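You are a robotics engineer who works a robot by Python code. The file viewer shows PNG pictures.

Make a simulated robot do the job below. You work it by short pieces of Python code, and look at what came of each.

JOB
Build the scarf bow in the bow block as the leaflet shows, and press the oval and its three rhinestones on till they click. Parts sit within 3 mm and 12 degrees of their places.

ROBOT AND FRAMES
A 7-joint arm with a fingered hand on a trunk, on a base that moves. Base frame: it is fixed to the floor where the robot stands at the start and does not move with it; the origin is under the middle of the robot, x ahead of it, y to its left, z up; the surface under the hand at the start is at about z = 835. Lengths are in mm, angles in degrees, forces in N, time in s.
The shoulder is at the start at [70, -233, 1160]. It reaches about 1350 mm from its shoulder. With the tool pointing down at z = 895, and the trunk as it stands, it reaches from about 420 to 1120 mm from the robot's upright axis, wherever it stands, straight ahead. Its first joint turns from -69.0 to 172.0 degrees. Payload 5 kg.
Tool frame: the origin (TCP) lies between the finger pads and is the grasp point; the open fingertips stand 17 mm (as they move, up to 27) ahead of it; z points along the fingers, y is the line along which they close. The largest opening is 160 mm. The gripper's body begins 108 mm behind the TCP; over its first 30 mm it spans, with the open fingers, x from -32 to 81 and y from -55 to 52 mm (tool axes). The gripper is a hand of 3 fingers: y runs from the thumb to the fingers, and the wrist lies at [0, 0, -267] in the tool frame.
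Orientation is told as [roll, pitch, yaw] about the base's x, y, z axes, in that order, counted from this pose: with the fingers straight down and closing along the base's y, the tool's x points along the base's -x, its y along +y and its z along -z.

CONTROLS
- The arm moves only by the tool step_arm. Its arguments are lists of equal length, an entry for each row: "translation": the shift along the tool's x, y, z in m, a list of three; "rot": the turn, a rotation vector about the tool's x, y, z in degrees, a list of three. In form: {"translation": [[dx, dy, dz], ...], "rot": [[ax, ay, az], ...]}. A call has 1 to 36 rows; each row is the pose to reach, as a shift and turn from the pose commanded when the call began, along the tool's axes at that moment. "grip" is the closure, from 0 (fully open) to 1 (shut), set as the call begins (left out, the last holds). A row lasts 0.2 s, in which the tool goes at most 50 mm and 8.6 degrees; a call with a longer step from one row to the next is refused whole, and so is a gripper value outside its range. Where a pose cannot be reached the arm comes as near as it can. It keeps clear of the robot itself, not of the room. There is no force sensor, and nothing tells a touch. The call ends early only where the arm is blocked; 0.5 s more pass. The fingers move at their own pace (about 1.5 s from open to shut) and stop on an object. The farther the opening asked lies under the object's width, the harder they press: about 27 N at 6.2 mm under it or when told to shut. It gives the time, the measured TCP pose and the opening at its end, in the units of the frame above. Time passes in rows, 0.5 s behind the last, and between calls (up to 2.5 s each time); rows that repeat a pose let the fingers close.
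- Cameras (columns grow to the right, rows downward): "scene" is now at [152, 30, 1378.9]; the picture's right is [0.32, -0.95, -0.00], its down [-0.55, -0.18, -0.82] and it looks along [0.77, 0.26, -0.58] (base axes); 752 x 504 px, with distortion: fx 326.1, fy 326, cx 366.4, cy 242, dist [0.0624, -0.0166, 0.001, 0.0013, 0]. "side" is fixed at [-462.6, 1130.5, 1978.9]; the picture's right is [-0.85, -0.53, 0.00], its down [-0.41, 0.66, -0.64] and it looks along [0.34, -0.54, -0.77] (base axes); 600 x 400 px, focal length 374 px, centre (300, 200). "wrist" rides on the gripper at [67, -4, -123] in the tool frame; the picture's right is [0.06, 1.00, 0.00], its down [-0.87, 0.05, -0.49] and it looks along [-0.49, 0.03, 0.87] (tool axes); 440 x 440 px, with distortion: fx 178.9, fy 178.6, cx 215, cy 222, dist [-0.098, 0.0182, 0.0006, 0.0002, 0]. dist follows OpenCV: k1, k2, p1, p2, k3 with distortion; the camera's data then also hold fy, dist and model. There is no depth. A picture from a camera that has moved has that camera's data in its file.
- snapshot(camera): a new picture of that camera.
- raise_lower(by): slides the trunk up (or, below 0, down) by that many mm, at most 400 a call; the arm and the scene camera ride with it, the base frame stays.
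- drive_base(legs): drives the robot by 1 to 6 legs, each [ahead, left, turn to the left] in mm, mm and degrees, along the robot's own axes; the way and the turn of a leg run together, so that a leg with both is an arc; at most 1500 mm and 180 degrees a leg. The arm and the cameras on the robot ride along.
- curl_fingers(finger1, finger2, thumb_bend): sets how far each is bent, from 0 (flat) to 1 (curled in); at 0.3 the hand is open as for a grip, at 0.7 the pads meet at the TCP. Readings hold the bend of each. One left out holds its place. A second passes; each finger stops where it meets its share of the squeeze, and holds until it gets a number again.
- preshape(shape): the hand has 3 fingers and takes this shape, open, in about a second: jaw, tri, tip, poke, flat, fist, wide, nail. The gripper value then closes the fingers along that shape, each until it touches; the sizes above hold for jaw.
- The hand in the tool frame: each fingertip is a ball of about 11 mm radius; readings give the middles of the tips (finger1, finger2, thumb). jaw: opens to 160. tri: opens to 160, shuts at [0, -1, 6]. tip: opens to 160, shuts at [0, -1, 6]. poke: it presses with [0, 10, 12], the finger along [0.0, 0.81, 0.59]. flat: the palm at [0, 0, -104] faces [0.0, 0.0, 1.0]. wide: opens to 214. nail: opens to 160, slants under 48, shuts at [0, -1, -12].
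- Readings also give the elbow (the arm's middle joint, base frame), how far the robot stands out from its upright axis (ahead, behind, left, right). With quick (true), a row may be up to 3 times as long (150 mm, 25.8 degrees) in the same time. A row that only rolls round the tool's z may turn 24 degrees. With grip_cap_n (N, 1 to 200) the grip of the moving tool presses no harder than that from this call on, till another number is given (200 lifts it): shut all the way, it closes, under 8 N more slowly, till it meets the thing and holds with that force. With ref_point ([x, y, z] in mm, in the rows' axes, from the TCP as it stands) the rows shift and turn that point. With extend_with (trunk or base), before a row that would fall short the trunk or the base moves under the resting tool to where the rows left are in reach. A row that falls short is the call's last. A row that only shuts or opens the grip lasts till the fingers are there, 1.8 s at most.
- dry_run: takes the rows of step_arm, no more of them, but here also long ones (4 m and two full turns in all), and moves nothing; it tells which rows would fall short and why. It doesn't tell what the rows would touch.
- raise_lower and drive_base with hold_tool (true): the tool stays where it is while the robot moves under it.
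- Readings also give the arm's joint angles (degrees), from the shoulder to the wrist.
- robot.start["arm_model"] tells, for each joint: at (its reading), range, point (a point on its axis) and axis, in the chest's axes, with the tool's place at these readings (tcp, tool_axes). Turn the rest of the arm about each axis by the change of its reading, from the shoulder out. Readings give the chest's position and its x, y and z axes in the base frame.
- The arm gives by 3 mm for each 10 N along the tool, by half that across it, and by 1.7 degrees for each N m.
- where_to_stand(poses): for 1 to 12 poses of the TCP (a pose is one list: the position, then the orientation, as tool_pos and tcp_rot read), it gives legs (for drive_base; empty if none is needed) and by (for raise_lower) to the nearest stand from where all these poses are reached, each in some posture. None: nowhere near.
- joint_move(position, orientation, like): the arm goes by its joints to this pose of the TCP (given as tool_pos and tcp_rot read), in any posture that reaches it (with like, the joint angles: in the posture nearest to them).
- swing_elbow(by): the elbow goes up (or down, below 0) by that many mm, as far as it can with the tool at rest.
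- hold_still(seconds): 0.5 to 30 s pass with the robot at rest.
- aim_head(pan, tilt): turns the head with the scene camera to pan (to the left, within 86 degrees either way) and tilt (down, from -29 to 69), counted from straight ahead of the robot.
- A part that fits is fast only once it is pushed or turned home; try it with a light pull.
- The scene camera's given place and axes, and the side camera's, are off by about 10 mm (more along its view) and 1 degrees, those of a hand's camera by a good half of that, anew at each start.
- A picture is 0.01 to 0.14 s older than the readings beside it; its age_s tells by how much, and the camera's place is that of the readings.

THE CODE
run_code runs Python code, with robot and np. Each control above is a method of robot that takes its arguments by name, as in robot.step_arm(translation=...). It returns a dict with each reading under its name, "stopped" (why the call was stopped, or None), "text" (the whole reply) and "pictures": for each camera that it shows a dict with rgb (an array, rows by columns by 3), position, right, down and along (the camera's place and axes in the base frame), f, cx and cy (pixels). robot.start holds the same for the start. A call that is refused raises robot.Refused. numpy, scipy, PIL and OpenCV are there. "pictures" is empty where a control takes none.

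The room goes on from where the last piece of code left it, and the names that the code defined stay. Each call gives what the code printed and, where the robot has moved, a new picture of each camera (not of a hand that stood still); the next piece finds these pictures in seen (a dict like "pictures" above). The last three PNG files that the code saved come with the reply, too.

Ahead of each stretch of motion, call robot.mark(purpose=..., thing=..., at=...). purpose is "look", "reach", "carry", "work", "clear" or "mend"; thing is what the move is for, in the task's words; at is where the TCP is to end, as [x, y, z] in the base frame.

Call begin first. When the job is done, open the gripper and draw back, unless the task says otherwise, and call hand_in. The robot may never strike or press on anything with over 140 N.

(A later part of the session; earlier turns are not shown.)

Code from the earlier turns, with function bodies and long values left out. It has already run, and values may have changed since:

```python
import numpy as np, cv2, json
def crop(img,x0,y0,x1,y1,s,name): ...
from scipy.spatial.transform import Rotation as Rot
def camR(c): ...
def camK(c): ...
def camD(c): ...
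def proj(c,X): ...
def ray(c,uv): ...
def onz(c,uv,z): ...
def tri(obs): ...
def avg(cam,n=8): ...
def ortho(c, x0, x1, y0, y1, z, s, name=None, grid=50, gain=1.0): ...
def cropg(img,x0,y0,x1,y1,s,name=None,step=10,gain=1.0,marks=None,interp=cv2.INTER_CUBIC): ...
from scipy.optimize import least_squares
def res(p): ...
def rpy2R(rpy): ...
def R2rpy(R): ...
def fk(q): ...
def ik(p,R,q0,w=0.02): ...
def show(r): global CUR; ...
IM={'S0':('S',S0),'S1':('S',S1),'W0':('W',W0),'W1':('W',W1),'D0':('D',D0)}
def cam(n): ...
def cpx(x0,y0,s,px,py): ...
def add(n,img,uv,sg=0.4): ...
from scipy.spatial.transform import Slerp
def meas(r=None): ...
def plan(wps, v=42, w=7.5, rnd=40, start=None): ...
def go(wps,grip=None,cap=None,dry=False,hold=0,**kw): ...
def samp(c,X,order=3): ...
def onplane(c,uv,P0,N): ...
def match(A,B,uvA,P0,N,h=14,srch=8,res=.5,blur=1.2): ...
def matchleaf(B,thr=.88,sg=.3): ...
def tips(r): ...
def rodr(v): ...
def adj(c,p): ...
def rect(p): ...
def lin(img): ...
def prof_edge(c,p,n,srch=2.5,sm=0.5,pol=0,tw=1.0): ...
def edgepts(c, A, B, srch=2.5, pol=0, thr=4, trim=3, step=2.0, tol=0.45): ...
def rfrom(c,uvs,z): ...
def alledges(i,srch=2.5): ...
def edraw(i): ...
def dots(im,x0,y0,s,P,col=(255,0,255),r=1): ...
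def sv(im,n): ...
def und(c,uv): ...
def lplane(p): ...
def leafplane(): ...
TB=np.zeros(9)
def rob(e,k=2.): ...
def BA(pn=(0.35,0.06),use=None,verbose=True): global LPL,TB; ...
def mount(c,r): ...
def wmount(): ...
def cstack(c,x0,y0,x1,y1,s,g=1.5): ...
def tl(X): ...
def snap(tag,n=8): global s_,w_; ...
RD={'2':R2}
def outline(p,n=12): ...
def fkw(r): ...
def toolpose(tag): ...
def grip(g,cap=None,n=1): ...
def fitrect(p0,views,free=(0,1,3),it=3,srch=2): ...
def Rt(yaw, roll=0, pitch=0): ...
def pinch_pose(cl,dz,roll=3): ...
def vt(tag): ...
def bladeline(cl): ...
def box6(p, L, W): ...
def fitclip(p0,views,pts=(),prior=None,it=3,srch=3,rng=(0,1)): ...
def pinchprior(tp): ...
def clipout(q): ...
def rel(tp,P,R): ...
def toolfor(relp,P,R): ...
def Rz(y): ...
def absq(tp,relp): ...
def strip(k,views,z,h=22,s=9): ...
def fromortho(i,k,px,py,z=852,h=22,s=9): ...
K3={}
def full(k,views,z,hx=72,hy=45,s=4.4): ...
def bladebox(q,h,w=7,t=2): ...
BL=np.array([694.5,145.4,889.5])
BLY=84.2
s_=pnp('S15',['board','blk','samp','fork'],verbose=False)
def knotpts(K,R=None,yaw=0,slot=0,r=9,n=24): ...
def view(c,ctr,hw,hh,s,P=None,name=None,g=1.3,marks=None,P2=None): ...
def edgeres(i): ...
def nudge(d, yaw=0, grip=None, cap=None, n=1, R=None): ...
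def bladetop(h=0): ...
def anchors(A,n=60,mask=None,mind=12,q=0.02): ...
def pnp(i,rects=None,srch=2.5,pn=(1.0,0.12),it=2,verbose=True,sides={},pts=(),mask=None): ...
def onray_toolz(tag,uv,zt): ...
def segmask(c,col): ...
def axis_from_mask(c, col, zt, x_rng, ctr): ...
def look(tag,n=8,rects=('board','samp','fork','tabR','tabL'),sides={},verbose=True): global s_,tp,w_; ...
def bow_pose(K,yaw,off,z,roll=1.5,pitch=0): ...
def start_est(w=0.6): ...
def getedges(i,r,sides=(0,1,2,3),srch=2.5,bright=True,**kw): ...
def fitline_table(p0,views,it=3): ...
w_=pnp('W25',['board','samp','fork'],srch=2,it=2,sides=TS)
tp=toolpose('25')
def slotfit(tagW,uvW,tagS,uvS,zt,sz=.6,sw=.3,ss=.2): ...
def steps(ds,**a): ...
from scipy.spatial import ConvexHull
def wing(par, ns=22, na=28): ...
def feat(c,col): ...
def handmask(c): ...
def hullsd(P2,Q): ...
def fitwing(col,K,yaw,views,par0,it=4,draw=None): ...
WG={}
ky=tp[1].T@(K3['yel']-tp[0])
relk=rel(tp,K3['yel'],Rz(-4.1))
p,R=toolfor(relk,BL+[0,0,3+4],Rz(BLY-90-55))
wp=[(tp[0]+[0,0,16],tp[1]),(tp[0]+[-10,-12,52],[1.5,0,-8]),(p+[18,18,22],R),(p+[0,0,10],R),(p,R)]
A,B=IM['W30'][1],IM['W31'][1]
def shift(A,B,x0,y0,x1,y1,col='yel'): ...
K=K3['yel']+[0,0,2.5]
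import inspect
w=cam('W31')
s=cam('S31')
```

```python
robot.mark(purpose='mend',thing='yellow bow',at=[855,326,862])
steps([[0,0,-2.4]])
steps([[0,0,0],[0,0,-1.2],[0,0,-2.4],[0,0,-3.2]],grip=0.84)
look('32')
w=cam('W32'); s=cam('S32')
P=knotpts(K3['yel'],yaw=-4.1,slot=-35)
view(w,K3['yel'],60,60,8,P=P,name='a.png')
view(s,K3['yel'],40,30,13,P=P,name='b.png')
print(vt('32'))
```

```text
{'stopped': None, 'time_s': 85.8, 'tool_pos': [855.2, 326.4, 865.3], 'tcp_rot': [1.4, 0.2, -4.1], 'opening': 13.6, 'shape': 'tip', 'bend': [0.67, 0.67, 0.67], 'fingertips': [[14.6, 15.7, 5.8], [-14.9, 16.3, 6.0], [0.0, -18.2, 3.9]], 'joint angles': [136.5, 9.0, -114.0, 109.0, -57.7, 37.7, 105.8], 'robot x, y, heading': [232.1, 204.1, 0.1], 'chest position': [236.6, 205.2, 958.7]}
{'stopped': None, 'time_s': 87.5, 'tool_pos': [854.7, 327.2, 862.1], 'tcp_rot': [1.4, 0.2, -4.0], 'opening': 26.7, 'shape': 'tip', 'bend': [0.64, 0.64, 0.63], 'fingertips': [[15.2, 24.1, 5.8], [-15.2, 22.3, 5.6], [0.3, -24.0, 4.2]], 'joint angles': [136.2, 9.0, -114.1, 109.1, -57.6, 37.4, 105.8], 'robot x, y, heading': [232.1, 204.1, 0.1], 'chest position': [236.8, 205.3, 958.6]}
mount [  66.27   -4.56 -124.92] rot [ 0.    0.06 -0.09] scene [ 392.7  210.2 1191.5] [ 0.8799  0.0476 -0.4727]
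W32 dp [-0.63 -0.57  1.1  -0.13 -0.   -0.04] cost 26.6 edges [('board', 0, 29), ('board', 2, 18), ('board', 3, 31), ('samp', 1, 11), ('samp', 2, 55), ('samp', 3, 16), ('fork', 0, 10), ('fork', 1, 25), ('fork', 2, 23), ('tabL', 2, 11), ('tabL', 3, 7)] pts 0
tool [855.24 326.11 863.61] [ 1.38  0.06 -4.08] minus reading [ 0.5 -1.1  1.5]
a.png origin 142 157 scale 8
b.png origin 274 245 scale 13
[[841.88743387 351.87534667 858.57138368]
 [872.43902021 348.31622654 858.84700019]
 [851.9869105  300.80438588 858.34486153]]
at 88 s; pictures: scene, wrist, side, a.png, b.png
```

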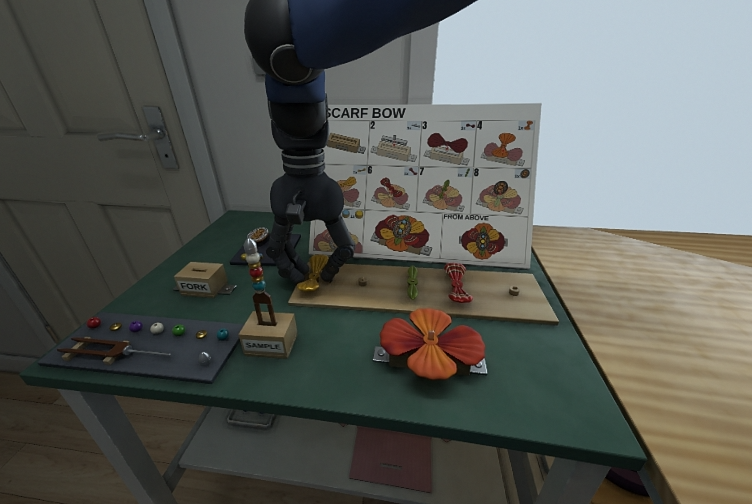

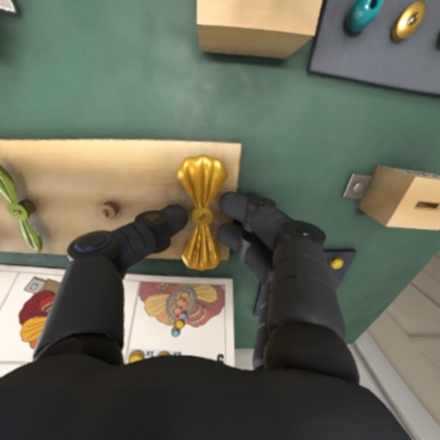

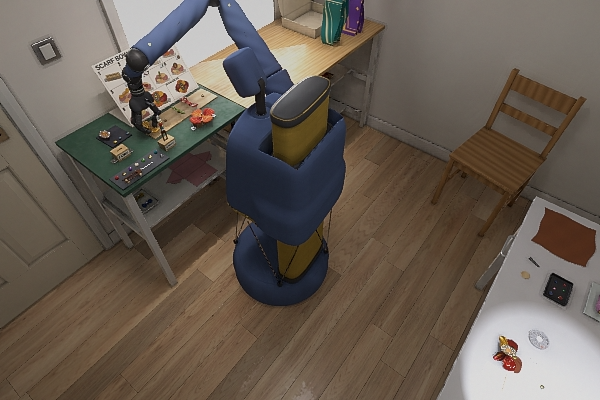

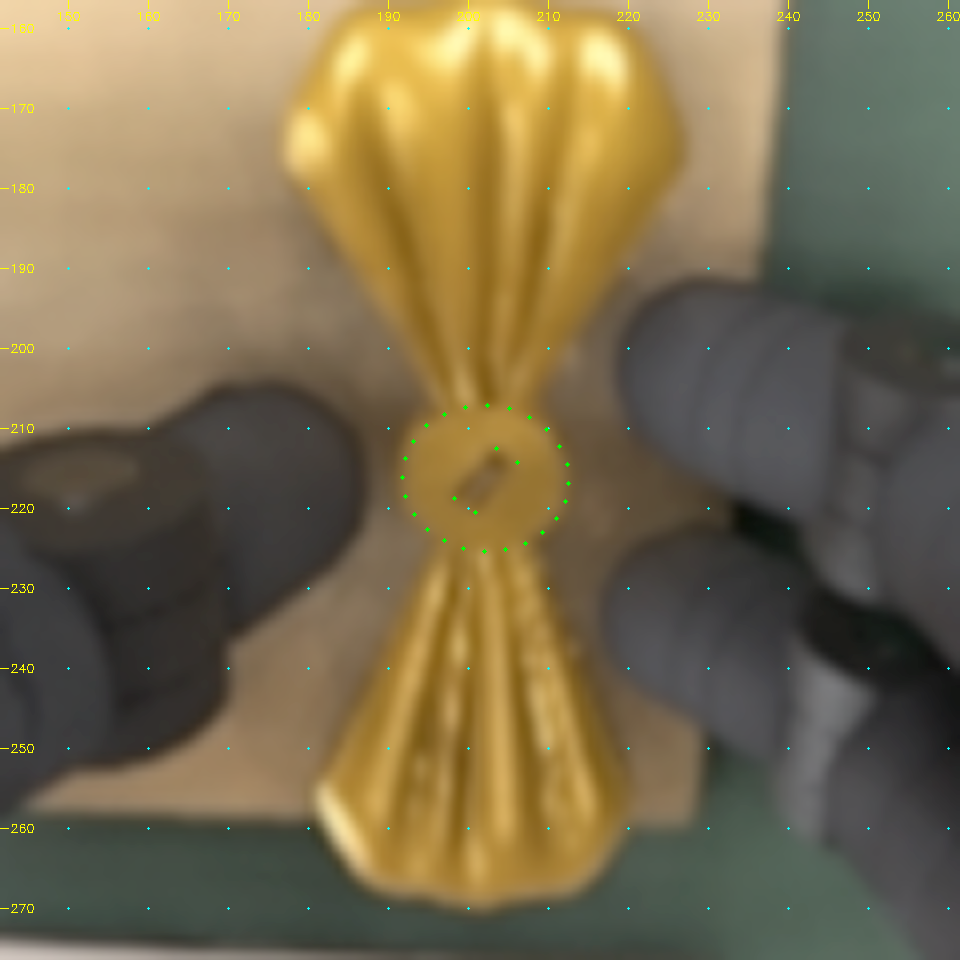

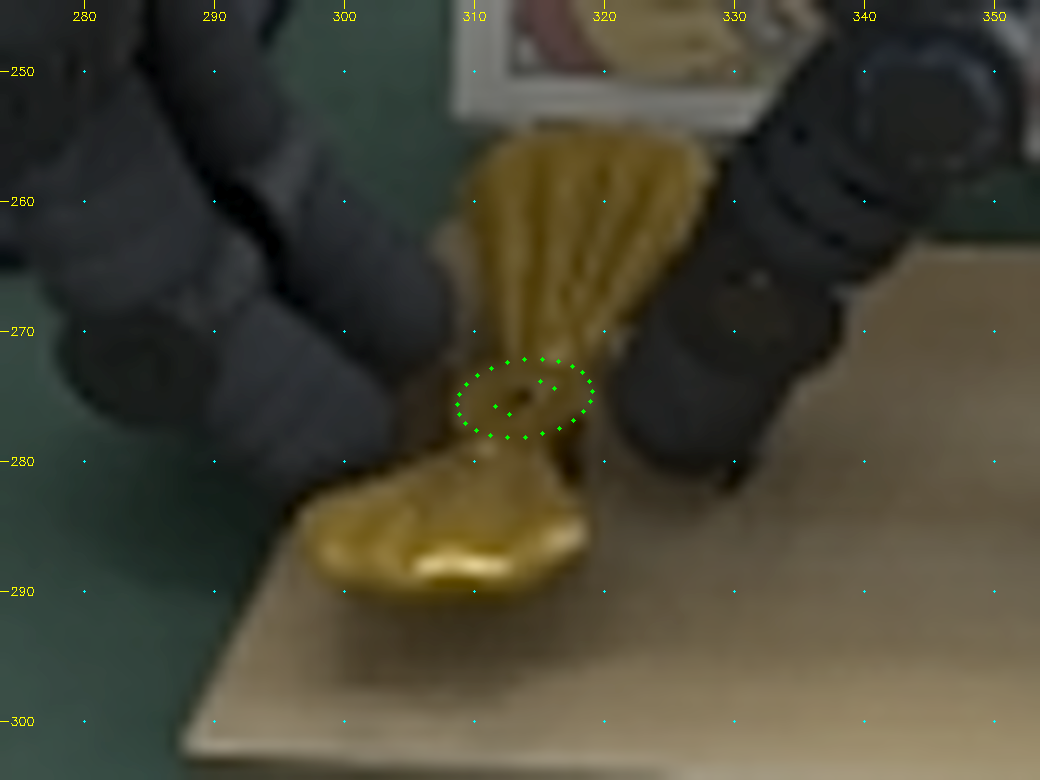

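```python
for t in range(17,33):
    t=str(t); p,R=toolpose(t); print(t,np.round(p,1),np.round(R2rpy(R),1),RD[t]['tool_pos'],RD[t]['opening'],np.round(vt(t)[:,2],1),RD[t]['fingertips'])
print(TB)
```

```text
17 [848.7 242.4 863.2] [ 1.3 -0.3 -4.4] [849.9, 244.3, 861.7] 21.9 [858.3 858.3 858. ] [[15.2, 22.3, 5.5], [-15.2, 23.1, 5.8], [0.2, -21.1, 4.2]]
18 [848.8 243.2 865.3] [ 1.7 -0.3 -4.3] [849.1, 243.5, 863.7] 21.2 [860.  860.4 860. ] [[14.9, 21.6, 6.0], [-15.3, 21.8, 5.9], [0.2, -21.1, 4.2]]
19 [703.7 145.5 904.5] [ 1.4 -0.1 84.1] [704.6, 146.6, 903.3] 21.5 [899.5 899.5 899.3] [[15.7, 20.9, 5.7], [-15.3, 21.8, 5.9], [0.2, -21.1, 4.2]]
20 [692.1 145.5 901.3] [ 1.6 -0.2 83. ] [692.4, 146.4, 899.9] 21.5 [896.3 896.4 896.1] [[15.7, 20.9, 5.7], [-15.3, 21.8, 5.9], [0.2, -21.1, 4.2]]
21 [691.3 146.6 893.4] [-4.5 -0.3 83.1] [691.8, 147.4, 892.7] 21.5 [886.1 886.1 890.6] [[15.7, 20.9, 5.7], [-15.3, 21.8, 5.9], [0.2, -21.1, 4.2]]
22 [746.6 112.6 919.7] [ 1.6  0.2 10.2] [745.1, 114.2, 919.2] 39.1 [913.3 913.7 913.7] [[14.7, 31.7, 7.5], [-14.4, 30.7, 7.1], [0.2, -31.7, 4.6]]
23 [833.1  -4.9 863.9] [ 1.4  0.  -4.4] [833.8, -3.7, 861.8] 39.5 [857.4 857.9 858.1] [[14.7, 31.7, 7.5], [-14.4, 30.7, 7.1], [0.2, -31.7, 4.6]]
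24 [831.4  -4.2 863.3] [ 1.5  0.  -4.4] [832.0, -4.1, 861.8] 19.8 [856.5 856.8 858.3] [[15.1, 21.0, 7.5], [-15.1, 21.4, 7.3], [0.1, -22.4, 3.9]]
25 [694.7 146.9 904.7] [ 1.6 -0.1 -5.9] [694.9, 146.2, 904.3] 19.8 [899.3 899.3 898.8] [[14.7, 20.1, 6.1], [-15.5, 20.7, 6.3], [-0.2, -22.4, 4.8]]
26 [695.8 149.5 900.9] [ 1.7 -0.1 -5.9] [695.8, 149.1, 900.7] 19.8 [895.5 895.5 894.9] [[14.7, 20.1, 6.1], [-15.5, 20.7, 6.3], [-0.2, -22.4, 4.8]]
27 [695.2 149.4 895.2] [ 1.6 -0.2 -6. ] [694.8, 150.6, 893.3] 19.9 [889.  888.8 889.3] [[15.7, 20.1, 6.9], [-14.5, 20.0, 7.3], [-0.2, -22.4, 4.8]]
28 [751.5 200.1 923.9] [ 1.4  0.1 -3.6] [750.1, 201.0, 923.3] 38.4 [917.5 917.9 917.1] [[14.7, 30.1, 7.3], [-15.8, 29.6, 7.0], [0.3, -31.2, 5.5]]
29 [854.8 326.4 865.1] [ 1.4  0.1 -4. ] [855.8, 326.8, 863.3] 30.3 [860.7 859.2 859.1] [[15.3, 26.2, 5.2], [-14.6, 26.0, 6.8], [-0.2, -28.5, 4.8]]
30 [854.7 326.  864.3] [ 1.4  0.1 -4. ] [854.3, 326.9, 862.3] 14.5 [858.5 858.8 859. ] [[15.1, 16.6, 6.4], [-14.8, 17.6, 6.2], [0.3, -19.0, 4.3]]
31 [854.7 326.  867.6] [ 1.4  0.1 -4. ] [856.2, 326.7, 865.2] 13.7 [861.8 862.3 862.8] [[15.1, 16.6, 6.4], [-14.9, 16.3, 6.0], [0.0, -18.2, 3.9]]
32 [855.2 326.1 863.6] [ 1.4  0.1 -4.1] [854.7, 327.2, 862.1] 26.7 [858.6 858.8 858.3] [[15.2, 24.1, 5.8], [-15.2, 22.3, 5.6], [0.3, -24.0, 4.2]]
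[-0.052787    0.52369367 -0.14990169 -0.37974844  0.95305407 -0.29329135
  1.14289791 -1.59075892  0.45296455]
at 88 s; pictures: none, as the robot has not moved
```

```python
robot.mark(purpose='reach',thing='yellow bow',at=[855,326,862])
steps([[-0.2,0,-1.0]]*4,grip=1.0,grip_cap_n=5)
look('33',verbose=False)
w=cam('W33'); s=cam('S33')
view(w,K3['yel'],60,60,8,P=P,name='a.png')
view(s,K3['yel'],40,30,13,P=P,name='b.png')
print(vt('33'),RD['33']['opening'])
```

```text
{'stopped': None, 'time_s': 88.8, 'tool_pos': [854.7, 327.1, 862.0], 'tcp_rot': [1.4, 0.0, -4.1], 'opening': 15.3, 'shape': 'tip', 'bend': [0.67, 0.67, 0.66], 'fingertips': [[14.4, 16.4, 6.3], [-14.9, 16.0, 5.7], [0.4, -20.8, 5.1]], 'joint angles': [136.2, 8.9, -114.1, 109.0, -57.7, 37.5, 105.8], 'robot x, y, heading': [232.1, 204.1, 0.1], 'chest position': [236.6, 205.2, 958.6]}
mount [  66.02   -4.74 -122.75] rot [-0.12  0.16  0.08] scene [ 392.5  210.1 1191.5] [ 0.88    0.0477 -0.4725]
tool [855.21 326.06 863.54] [ 1.25  0.03 -4.08] minus reading [ 0.5 -1.   1.5]
a.png origin 142 157 scale 8
b.png origin 274 245 scale 13
[[842.11438105 344.09295198 857.76956829]
 [871.66745692 341.99567526 858.49584058]
 [852.08535406 303.96265093 857.50148198]] 15.3
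at 89 s; pictures: scene, wrist, side, a.png, b.png
```

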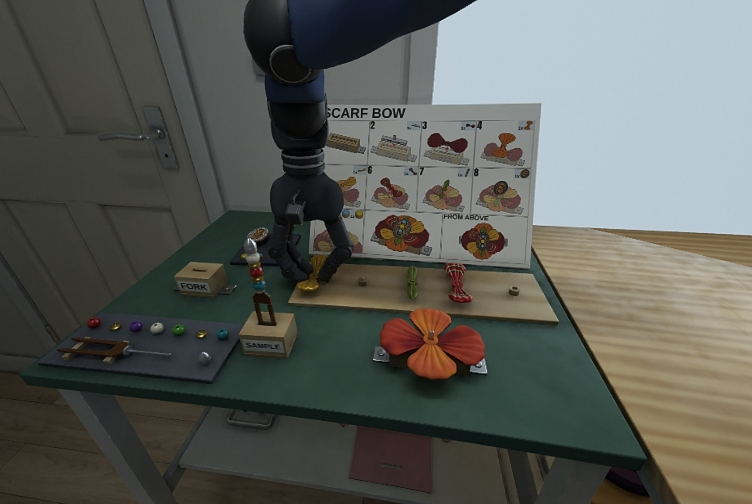

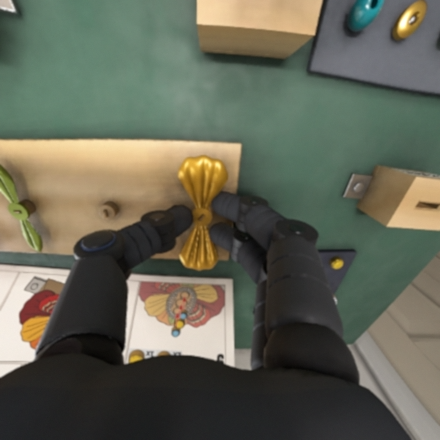

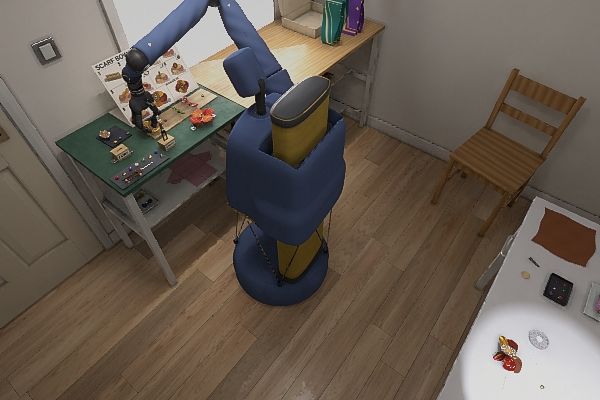

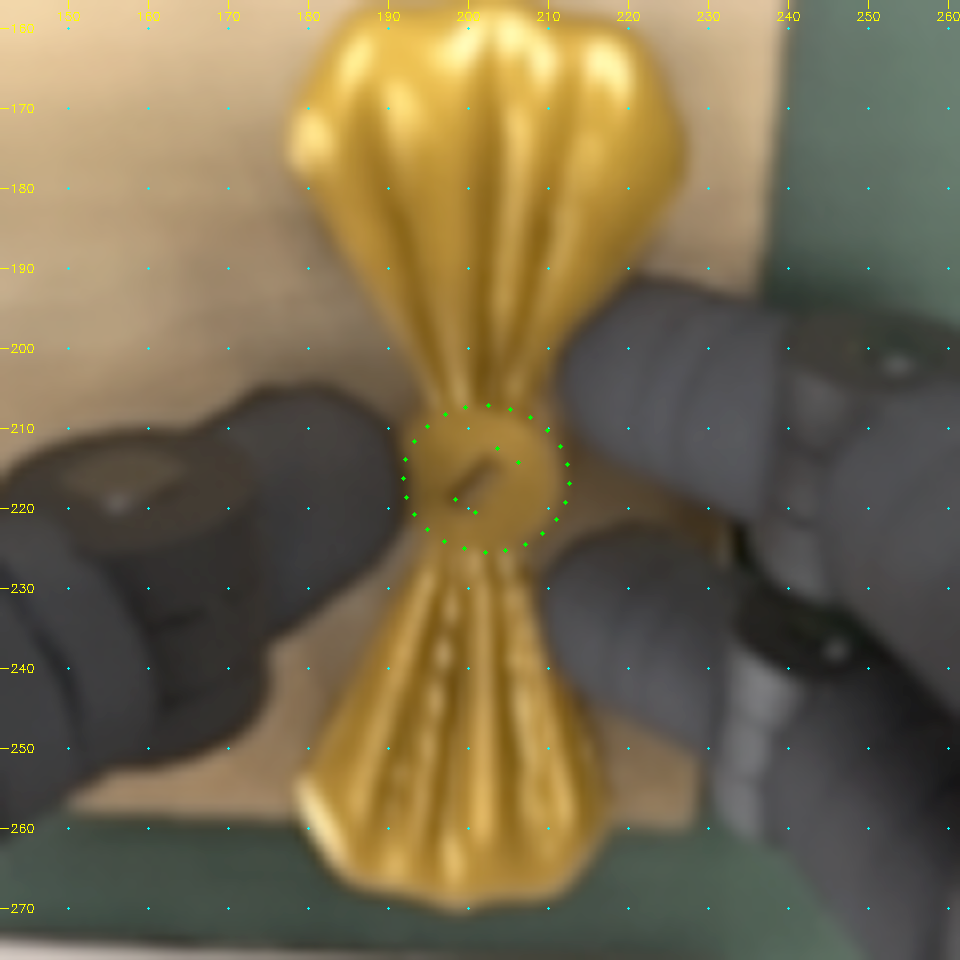

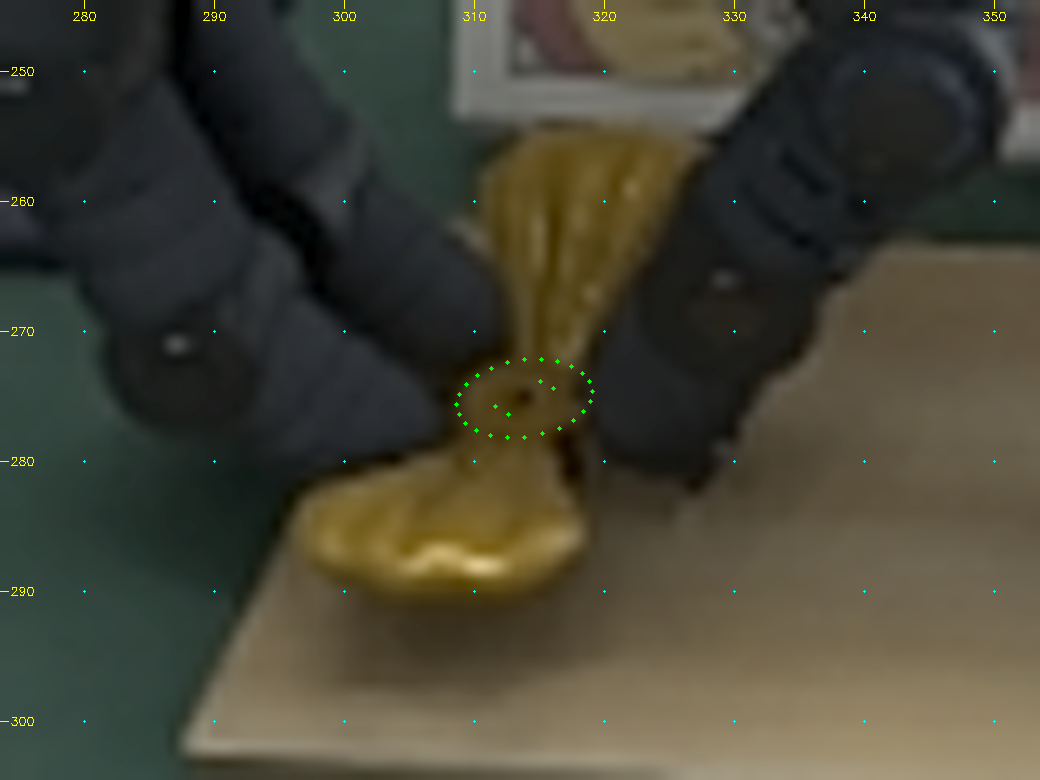

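```python
robot.mark(purpose='carry',thing='yellow bow',at=[695,146,897])
steps([[0,0,2],[0,0,4],[0,0,6]])
look('34',verbose=False)
w=cam('W34'); s=cam('S34')
t33=toolpose('33'); relk=rel(t33,K3['yel']+[0,-0.3,0],Rz(-4.1))
Kn=tp[0]+tp[1]@relk[0]; P=knotpts(Kn,R=tp[1]@relk[1],slot=-35)
view(w,Kn,60,60,8,P=P,name='a.png')
view(s,Kn,40,30,13,P=P,name='b.png')
print(vt('34'),RD['34']['opening'],Kn)
```

```text
{'stopped': None, 'time_s': 89.8, 'tool_pos': [854.5, 325.7, 866.4], 'tcp_rot': [1.5, 0.0, -4.0], 'opening': 13.8, 'shape': 'tip', 'bend': [0.67, 0.67, 0.66], 'fingertips': [[14.4, 16.4, 6.3], [-14.9, 16.0, 5.7], [-0.1, -18.8, 5.7]], 'joint angles': [136.4, 9.1, -113.9, 109.0, -57.8, 37.7, 105.7], 'robot x, y, heading': [232.1, 204.1, 0.1], 'chest position': [236.8, 205.2, 958.6]}
mount [  65.62   -4.57 -123.46] rot [-0.15  0.15 -0.06] scene [ 392.7  210.1 1191.5] [ 0.8799  0.0477 -0.4727]
tool [854.88 325.3  867.7 ] [ 1.39  0.07 -4.07] minus reading [ 0.4 -0.4  1.3]
a.png origin 142 157 scale 8
b.png origin 274 243 scale 13
[[841.77594669 343.34880158 861.97896007]
 [871.32993829 341.25721478 862.68406937]
 [852.39789869 305.19532307 861.0519258 ]] 13.8 [853.77608756 324.45043319 860.70504282]
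at 90 s; pictures: scene, wrist, side, a.png, b.png
```

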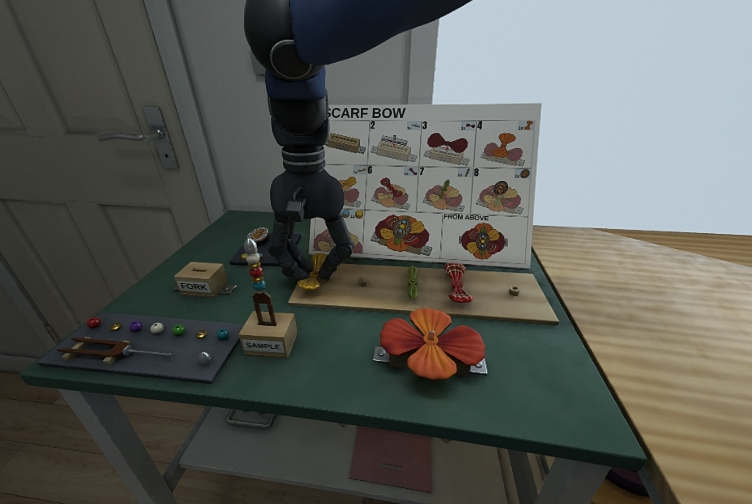

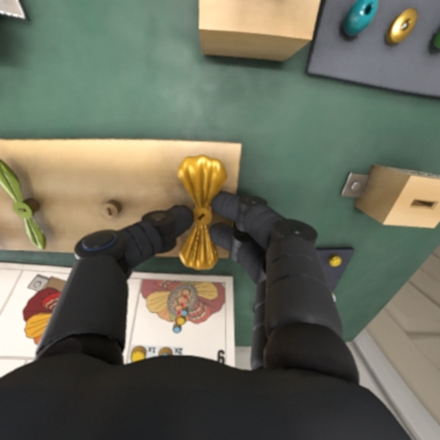

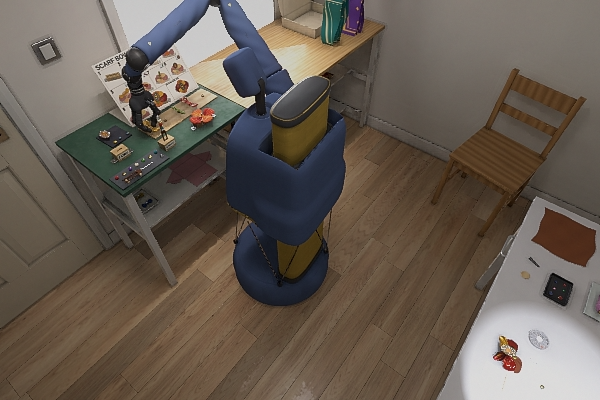

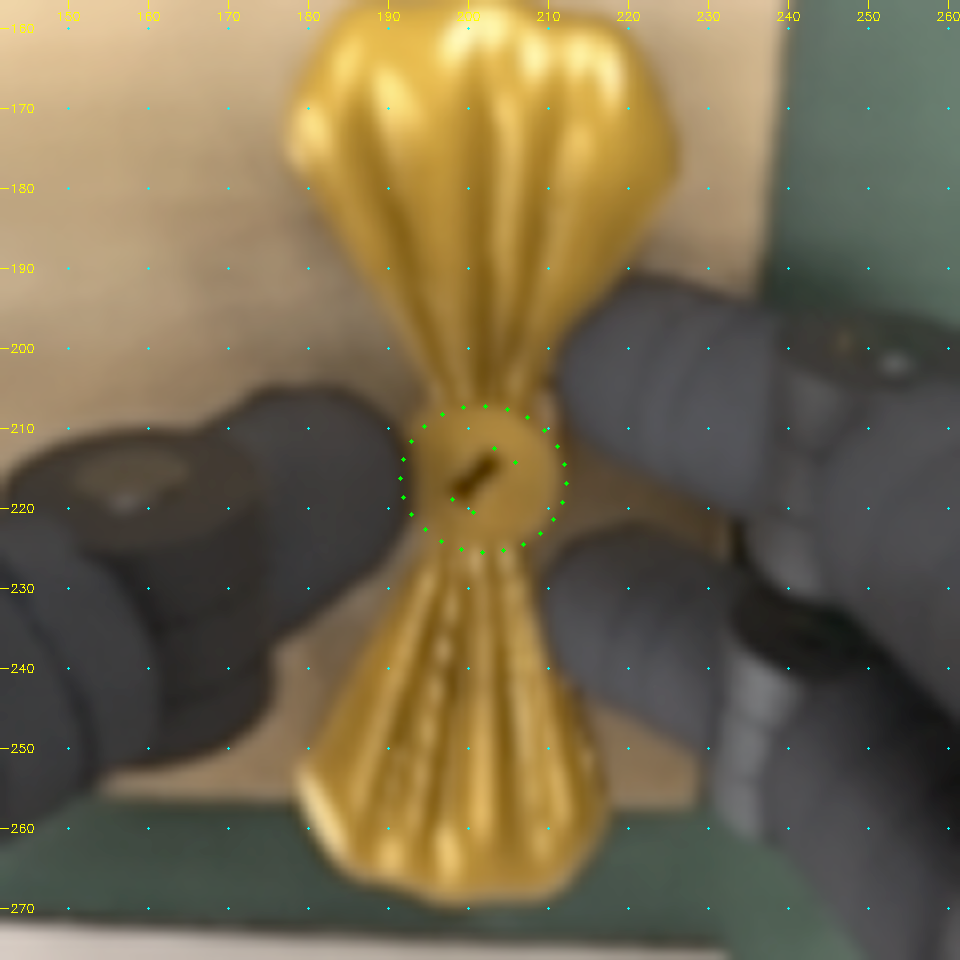

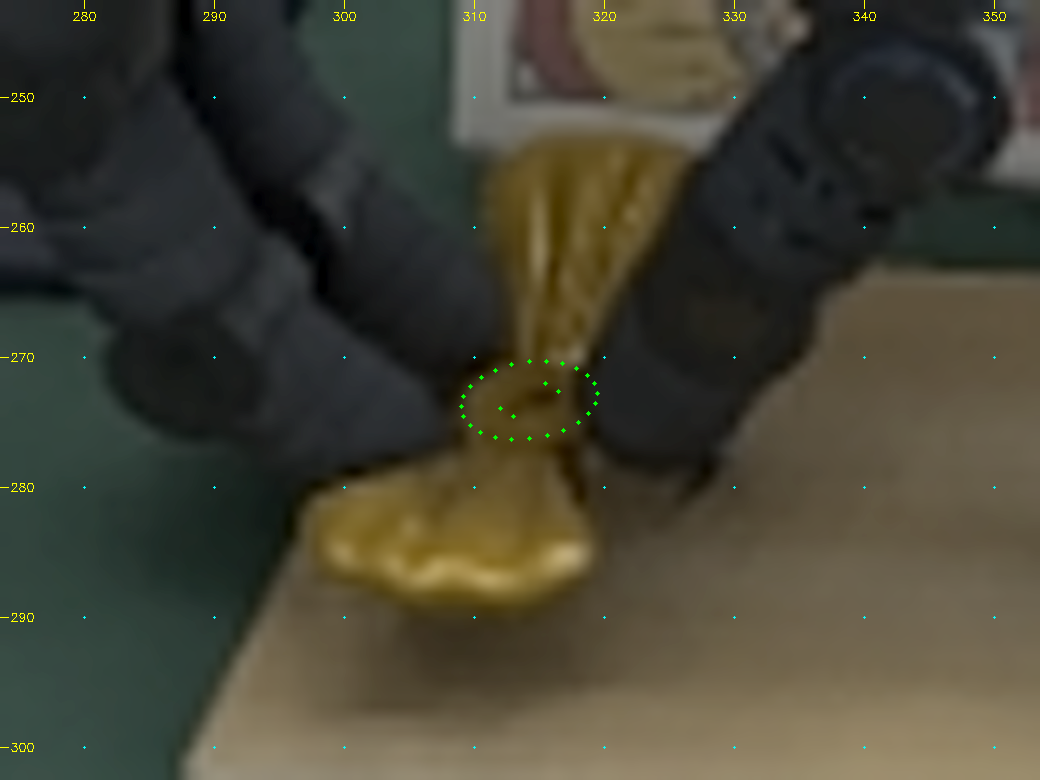

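```python
r=robot.hold_still(seconds=1.0); show(r)
look('35',verbose=False)
a=IM['W34'][1]['rgb'].astype(float); b=IM['W35'][1]['rgb'].astype(float); c=IM['W33'][1]['rgb'].astype(float)
ims=[cstack(cam('W'+t),165,150,240,280,5,1.2) for t in ('33','34','35')]
sv(np.hstack(ims),'a.png')
ims=[cstack(cam('S'+t),290,248,335,295,9,1.6) for t in ('33','34','35')]
sv(np.hstack(ims),'b.png')
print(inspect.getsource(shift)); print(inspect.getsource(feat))
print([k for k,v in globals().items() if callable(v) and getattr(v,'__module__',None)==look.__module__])
```

```text
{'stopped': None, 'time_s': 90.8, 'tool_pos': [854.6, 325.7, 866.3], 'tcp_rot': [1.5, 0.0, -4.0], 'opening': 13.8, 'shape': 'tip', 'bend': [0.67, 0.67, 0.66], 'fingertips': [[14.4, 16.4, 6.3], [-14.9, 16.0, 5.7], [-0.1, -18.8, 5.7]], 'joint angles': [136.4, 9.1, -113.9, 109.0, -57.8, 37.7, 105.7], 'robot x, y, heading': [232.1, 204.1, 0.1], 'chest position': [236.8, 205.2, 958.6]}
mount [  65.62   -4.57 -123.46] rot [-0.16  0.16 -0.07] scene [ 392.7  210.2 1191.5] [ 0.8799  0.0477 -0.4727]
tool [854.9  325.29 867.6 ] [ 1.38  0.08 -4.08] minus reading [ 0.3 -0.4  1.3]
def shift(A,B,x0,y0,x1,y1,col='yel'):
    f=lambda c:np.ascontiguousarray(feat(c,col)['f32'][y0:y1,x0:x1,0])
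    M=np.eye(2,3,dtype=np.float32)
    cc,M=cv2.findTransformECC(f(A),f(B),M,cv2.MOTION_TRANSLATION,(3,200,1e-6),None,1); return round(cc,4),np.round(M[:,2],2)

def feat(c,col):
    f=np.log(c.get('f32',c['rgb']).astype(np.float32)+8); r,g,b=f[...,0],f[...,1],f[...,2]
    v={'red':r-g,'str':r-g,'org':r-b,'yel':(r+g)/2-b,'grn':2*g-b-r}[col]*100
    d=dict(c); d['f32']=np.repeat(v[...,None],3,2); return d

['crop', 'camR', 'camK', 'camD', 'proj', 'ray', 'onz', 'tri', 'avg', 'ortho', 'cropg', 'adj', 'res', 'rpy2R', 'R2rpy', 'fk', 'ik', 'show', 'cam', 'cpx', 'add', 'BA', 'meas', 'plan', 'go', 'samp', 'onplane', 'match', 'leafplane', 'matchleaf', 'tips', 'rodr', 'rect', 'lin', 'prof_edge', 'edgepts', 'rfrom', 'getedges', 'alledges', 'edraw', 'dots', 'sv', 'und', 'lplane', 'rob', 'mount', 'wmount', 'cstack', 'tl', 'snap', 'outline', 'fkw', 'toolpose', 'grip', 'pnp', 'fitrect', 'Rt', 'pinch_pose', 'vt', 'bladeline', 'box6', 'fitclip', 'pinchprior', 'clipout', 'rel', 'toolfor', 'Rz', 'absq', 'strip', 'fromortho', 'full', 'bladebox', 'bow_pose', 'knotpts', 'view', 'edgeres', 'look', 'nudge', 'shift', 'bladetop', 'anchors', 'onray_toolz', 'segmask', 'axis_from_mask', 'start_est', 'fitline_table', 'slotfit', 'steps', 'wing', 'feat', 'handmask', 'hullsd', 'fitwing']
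at 91 s; pictures: scene, wrist, side, a.png, b.png
```

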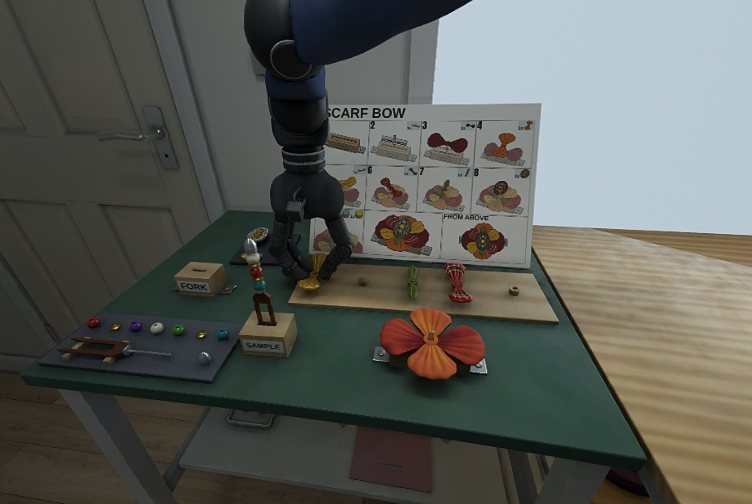

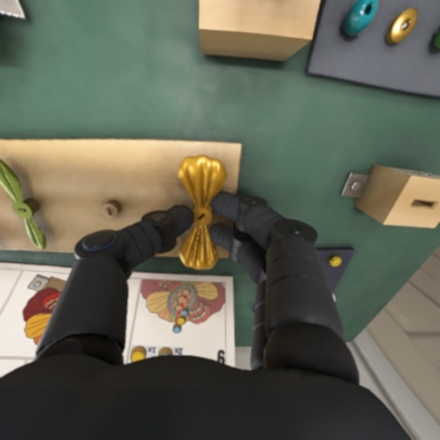

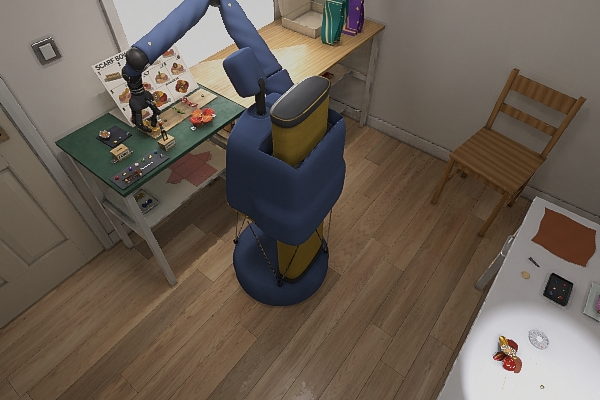

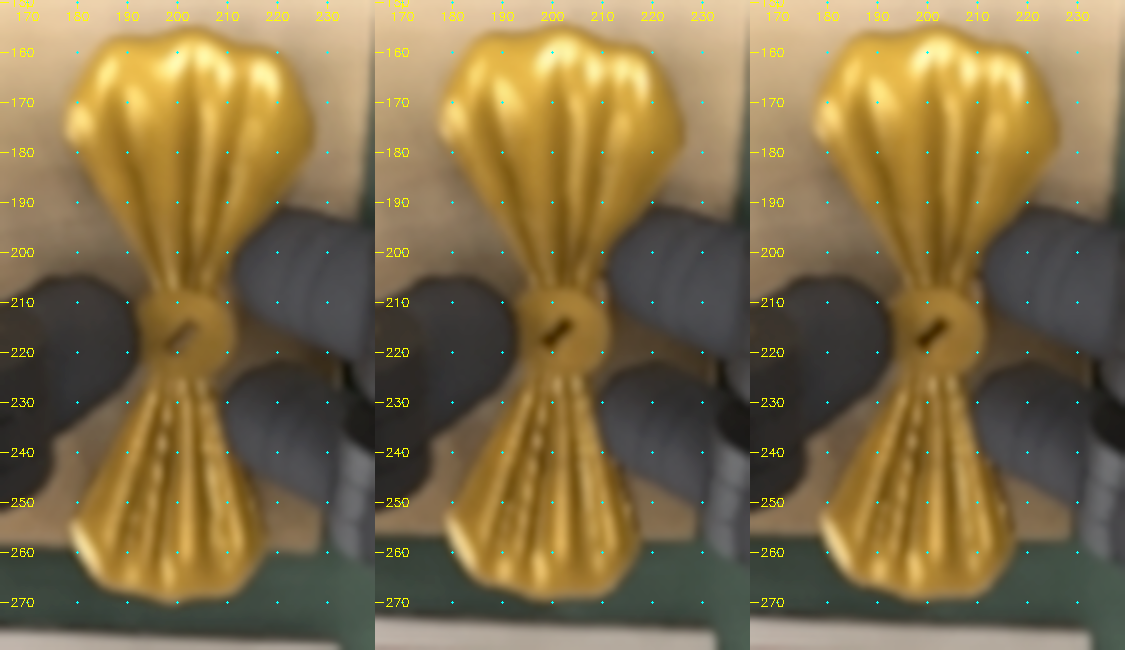

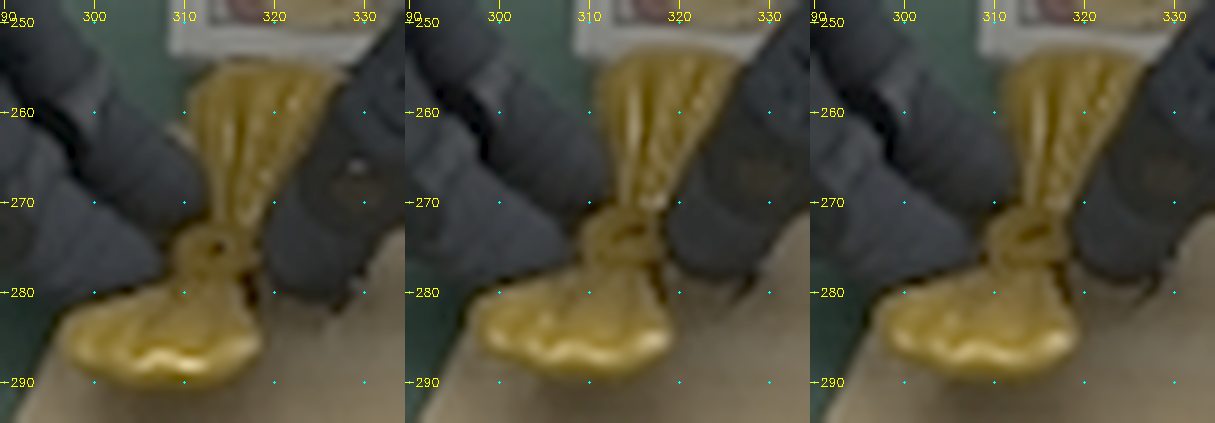

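```python
print(shift(cam('W34'),cam('W35'),170,150,235,190), shift(cam('W34'),cam('W35'),170,245,225,275), shift(cam('W33'),cam('W35'),170,150,235,190), shift(cam('W33'),cam('W35'),170,245,225,275))
```

```text
(0.9999, array([0., 0.], dtype=float32)) (0.9999, array([-0.01, -0.01], dtype=float32)) (0.9884, array([-0.84, -0.53], dtype=float32)) (0.9909, array([-0.27, -0.64], dtype=float32))
at 91 s; pictures: none, as the robot has not moved
```

```python
def fitpose(col,tag,K0,R0,it=4,wk=None,draw=True,views=None,mask=None,pri=(2.,8.),verbose=True):
    # pose of a bow (knot top centre K, axes R) from its outline in the wrist and scene pictures
    views=views or ['W'+tag,'S'+tag]; M=wing(WG[col]); Ms=[M,M@Rz(180).T]
    F={i:feat(cam(i),col) for i in views}; HM={i:handmask(cam(i)) for i in views}
    p=np.zeros(6); pose=lambda p:(K0+p[:3],R0@Rot.from_rotvec(np.radians(p[3:])).as_matrix())
    for k in range(it):
        K,R=pose(p); E=[]
        for i in views:
            c=F[i]
            for Mi in Ms:
                P2=proj(c,K+Mi@R.T); hv=ConvexHull(P2).vertices; pts=[]; ku=proj(c,K); kr=np.linalg.norm(proj(c,K+9*c['right'])-ku)
                Hp=P2[hv]; seg=np.roll(Hp,-1,0)-Hp; ln=np.linalg.norm(seg,axis=1); cum=np.r_[0,np.cumsum(ln)]
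                for d in np.arange(0,cum[-1],1.5):
                    j=np.searchsorted(cum,d,'right')-1; q=Hp[j]+seg[j]*(d-cum[j])/ln[j]; n=np.array([seg[j][1],-seg[j][0]])/ln[j]
                    if np.linalg.norm(q-ku)<kr*1.45: continue
                    e=prof_edge(c,q,n,srch=3.5 if k<2 else 1.8,pol=-1,sm=.6)
                    if e and e[1]>4 and not HM[i][int(round(e[0][1])),int(round(e[0][0]))]: pts.append(e[0])
                if len(pts)>3: E.append((i,c,Mi,np.array(pts)))
        def f(p):
            K,R=pose(p); r=[rob(hullsd(proj(c,K+Mi@R.T),Q)/.4,1.)/2 for i,c,Mi,Q in E]
            r.append(p/np.r_[[pri[0]]*3,[pri[1]]*3])
            if wk: r+= [(proj(cam(i),K)-uv)/.25 for i,uv in wk]
            return np.concatenate(r)
        s=least_squares(f,p,max_nfev=15); p=s.x
    K,R=pose(p); e=Rot.from_matrix(R).as_euler('xyz',degrees=True)
    if verbose: print(col,tag,'K',np.round(K,2),'roll,pitch,yaw',np.round(e,1),'cost',round(2*s.cost,1),[(e_[0],len(e_[3])) for e_ in E])
    if draw:
        out=[]
        for i in views:
            c=cam(i); u=proj(c,K).astype(int); h=70 if i[0]=='W' else 50; x0,y0=u[0]-h,u[1]-h; sc=700/(2*h); im=cropg(c,x0,y0,x0+2*h,y0+2*h,sc,None,0,1.3)
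            for Mi in Ms:
                P2=proj(c,K+Mi@R.T); Hp=P2[ConvexHull(P2).vertices]
                cv2.polylines(im,[np.round((Hp-[x0,y0]+.5)*sc).astype(np.int32)],True,(0,0,255),1)
            for e_ in E:
                if e_[0]==i: dots(im,x0,y0,sc,e_[3],(0,255,0),1)
            dots(im,x0,y0,sc,proj(c,knotpts(K,R=R)[:24]),(255,0,255),1); out.append(im)
        sv(np.hstack(out),'c.png')
    return K,R
for t in ('29','32','33','31','35'):
    K_,R_=fitpose('yel',t,K3['yel']+[0,0,3.5*(t=='35')],Rz(-4.1))
```

```text
yel 29 K [854.32 324.69 855.44] roll,pitch,yaw [-1.4  0.1 -3.7] cost 53.1 [('W29', 46), ('W29', 85), ('S29', 15), ('S29', 23)]
yel 32 K [854.1  325.32 855.82] roll,pitch,yaw [-1.5 -0.  -3. ] cost 53.2 [('W32', 44), ('W32', 87), ('S32', 6), ('S32', 21)]
yel 33 K [854.14 324.64 855.6 ] roll,pitch,yaw [ 1.8  0.8 -5. ] cost 42.7 [('W33', 35), ('W33', 76), ('S33', 5), ('S33', 20)]
yel 31 K [854.34 325.29 857.02] roll,pitch,yaw [10.8 -0.4 -2.7] cost 29.3 [('W31', 26), ('W31', 75), ('S31', 4), ('S31', 24)]
yel 35 K [853.87 324.12 858.6 ] roll,pitch,yaw [ 5.4  0.2 -4.2] cost 29.9 [('W35', 28), ('W35', 77), ('S35', 4), ('S35', 21)]
at 91 s; pictures: c.png
```

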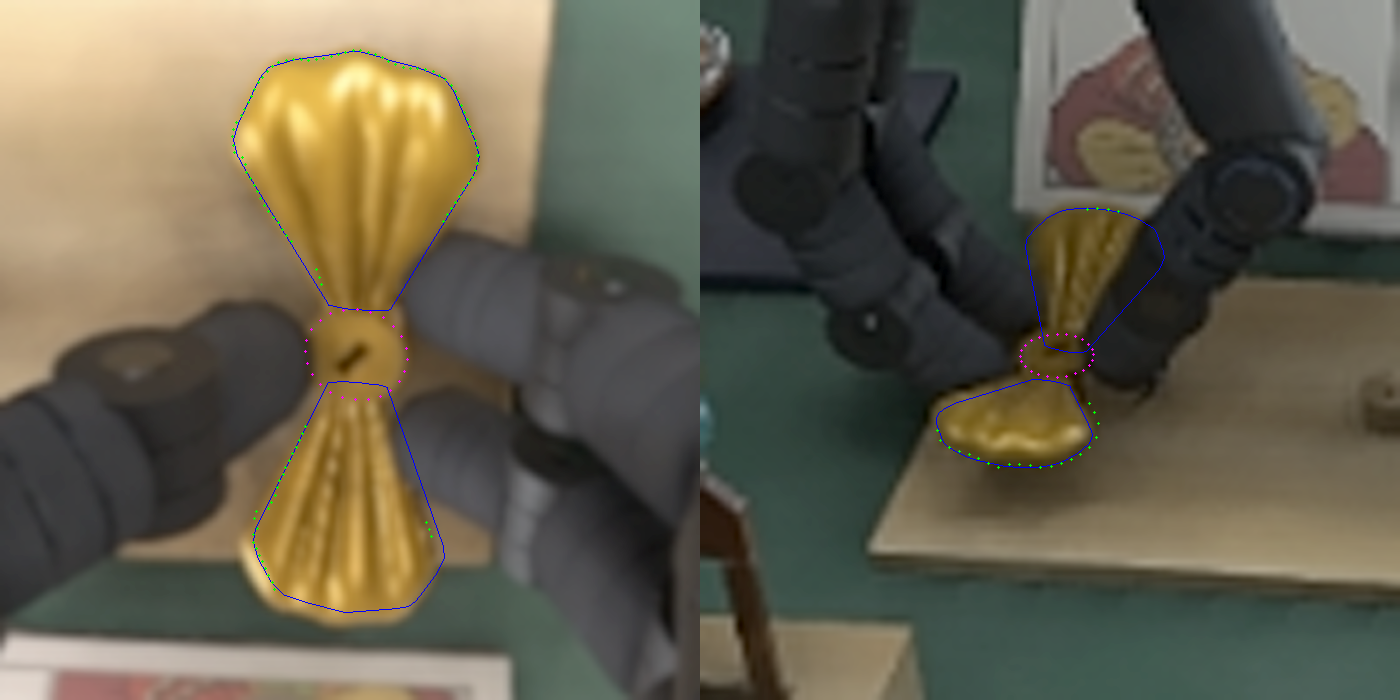

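```python
Xt=onray_toolz('35',(201.0,216.3),7.8); print(Xt)
Rb=Rz(-4.3)@Rot.from_euler('x',6.5,degrees=True).as_matrix()
relk=(Xt,tp[1].T@Rb)
YY=BLY-90-55
p,R=toolfor(relk,BL+[0,0,7.5],Rz(YY)@Rot.from_euler('x',1.0,degrees=True).as_matrix()); print(p,R2rpy(R))
p0,R0=tp
def mid(R0,R1,f): return Slerp([0,1],Rot.from_matrix([R0,R1]))(f).as_matrix()
wp=[(p0+[0,0,16],R0),(p0+[-18,-20,50],mid(R0,R,.1)),(p+[18,18,22],mid(R0,R,.95)),(p+[0,0,10],R),(p,R)]
go(wp,start=tp,v=32,w=6.5,rnd=18,dry=True)
```

```text
[ 0.82404331 -1.92919635  7.8       ]
[697.07544945 145.890394   904.63985731] [ -4.11796508   0.10135012 -60.58849388]
13 rows: every row is in reach
fingertips at the last pose, as now bent (base frame): [[703.0, 169.0, 895.0], [717.0, 143.0, 895.0], [679.0, 139.0, 899.0]]
at 91 s; pictures: scene, wrist, side
```

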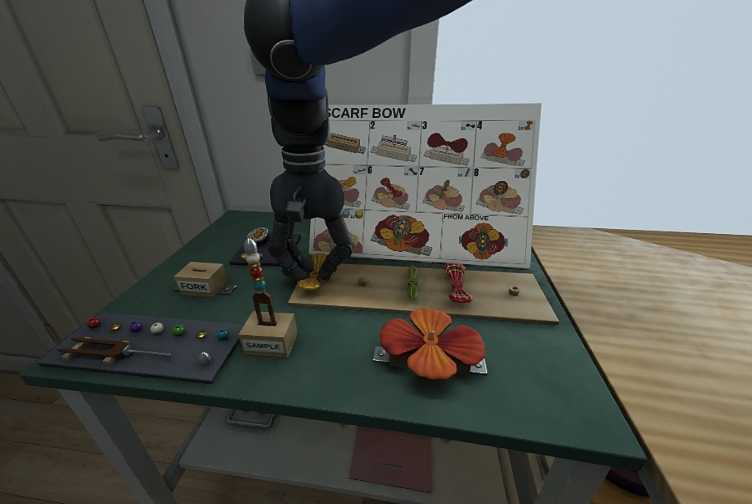

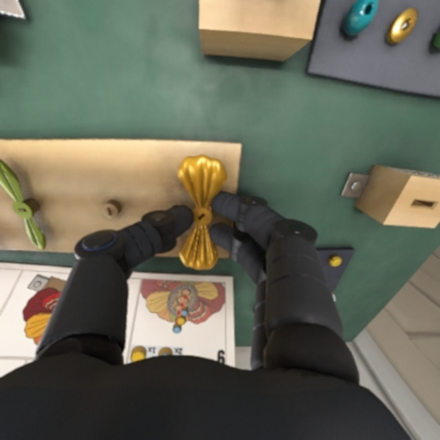

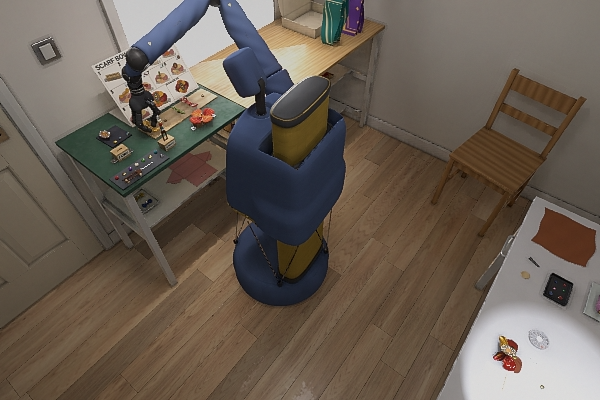

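```python
robot.mark(purpose='carry',thing='yellow bow',at=np.round(p).tolist())
go(wp,start=tp,v=28,w=6,rnd=18)
look('36')
Kn=tp[0]+tp[1]@relk[0]; print('knot',Kn-BL)
w=cam('W36'); s=cam('S36')
P=knotpts(Kn,R=tp[1]@relk[1],slot=-35)
view(w,Kn,30,30,16,P=P,P2=bladetop(),name='a.png')
view(s,Kn,30,24,16,P=P,P2=bladetop(),name='b.png')
K_,R_=fitpose('yel','36',Kn,tp[1]@relk[1])
```

```text
15 rows
{'stopped': None, 'time_s': 94.5, 'tool_pos': [695.3, 147.4, 900.7], 'tcp_rot': [-3.9, 0.3, -61.0], 'opening': 11.3, 'shape': 'tip', 'bend': [0.69, 0.7, 0.67], 'fingertips': [[15.0, 14.0, 5.2], [-15.2, 11.1, 4.4], [0.0, -14.7, 2.2]], 'joint angles': [142.0, 29.0, -105.7, 133.1, -66.1, 43.6, 167.0], 'robot x, y, heading': [232.1, 204.1, 0.1], 'chest position': [237.3, 203.6, 959.8]}
mount [  65.51   -3.13 -124.03] rot [-0.05  0.08  0.02] scene [ 391.7  208.6 1191.7] [ 0.8803  0.0483 -0.4719]
W36 dp [-0.61  1.09  0.91 -0.02  0.05 -0.  ] cost 14.7 edges [('board', 0, 45), ('board', 1, 26), ('board', 2, 29), ('samp', 1, 10), ('samp', 2, 7), ('tabR', 2, 7), ('tabL', 0, 13), ('tabL', 2, 11), ('tabL', 3, 20)] pts 0
tool [697.02 145.66 902.08] [ -3.94   0.33 -61.  ] minus reading [ 1.7 -1.7  1.4]
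knot [-0.05431909 -0.17580181  4.93672506]
a.png origin 171 186 scale 16
b.png origin 400 304 scale 16
yel 36 K [693.14 145.96 892.92] roll,pitch,yaw [  0.1  -1.1 -60.7] cost 31.2 [('W36', 15), ('W36', 28), ('S36', 25)]
at 95 s; pictures: scene, wrist, side, a.png, b.png, c.png
```

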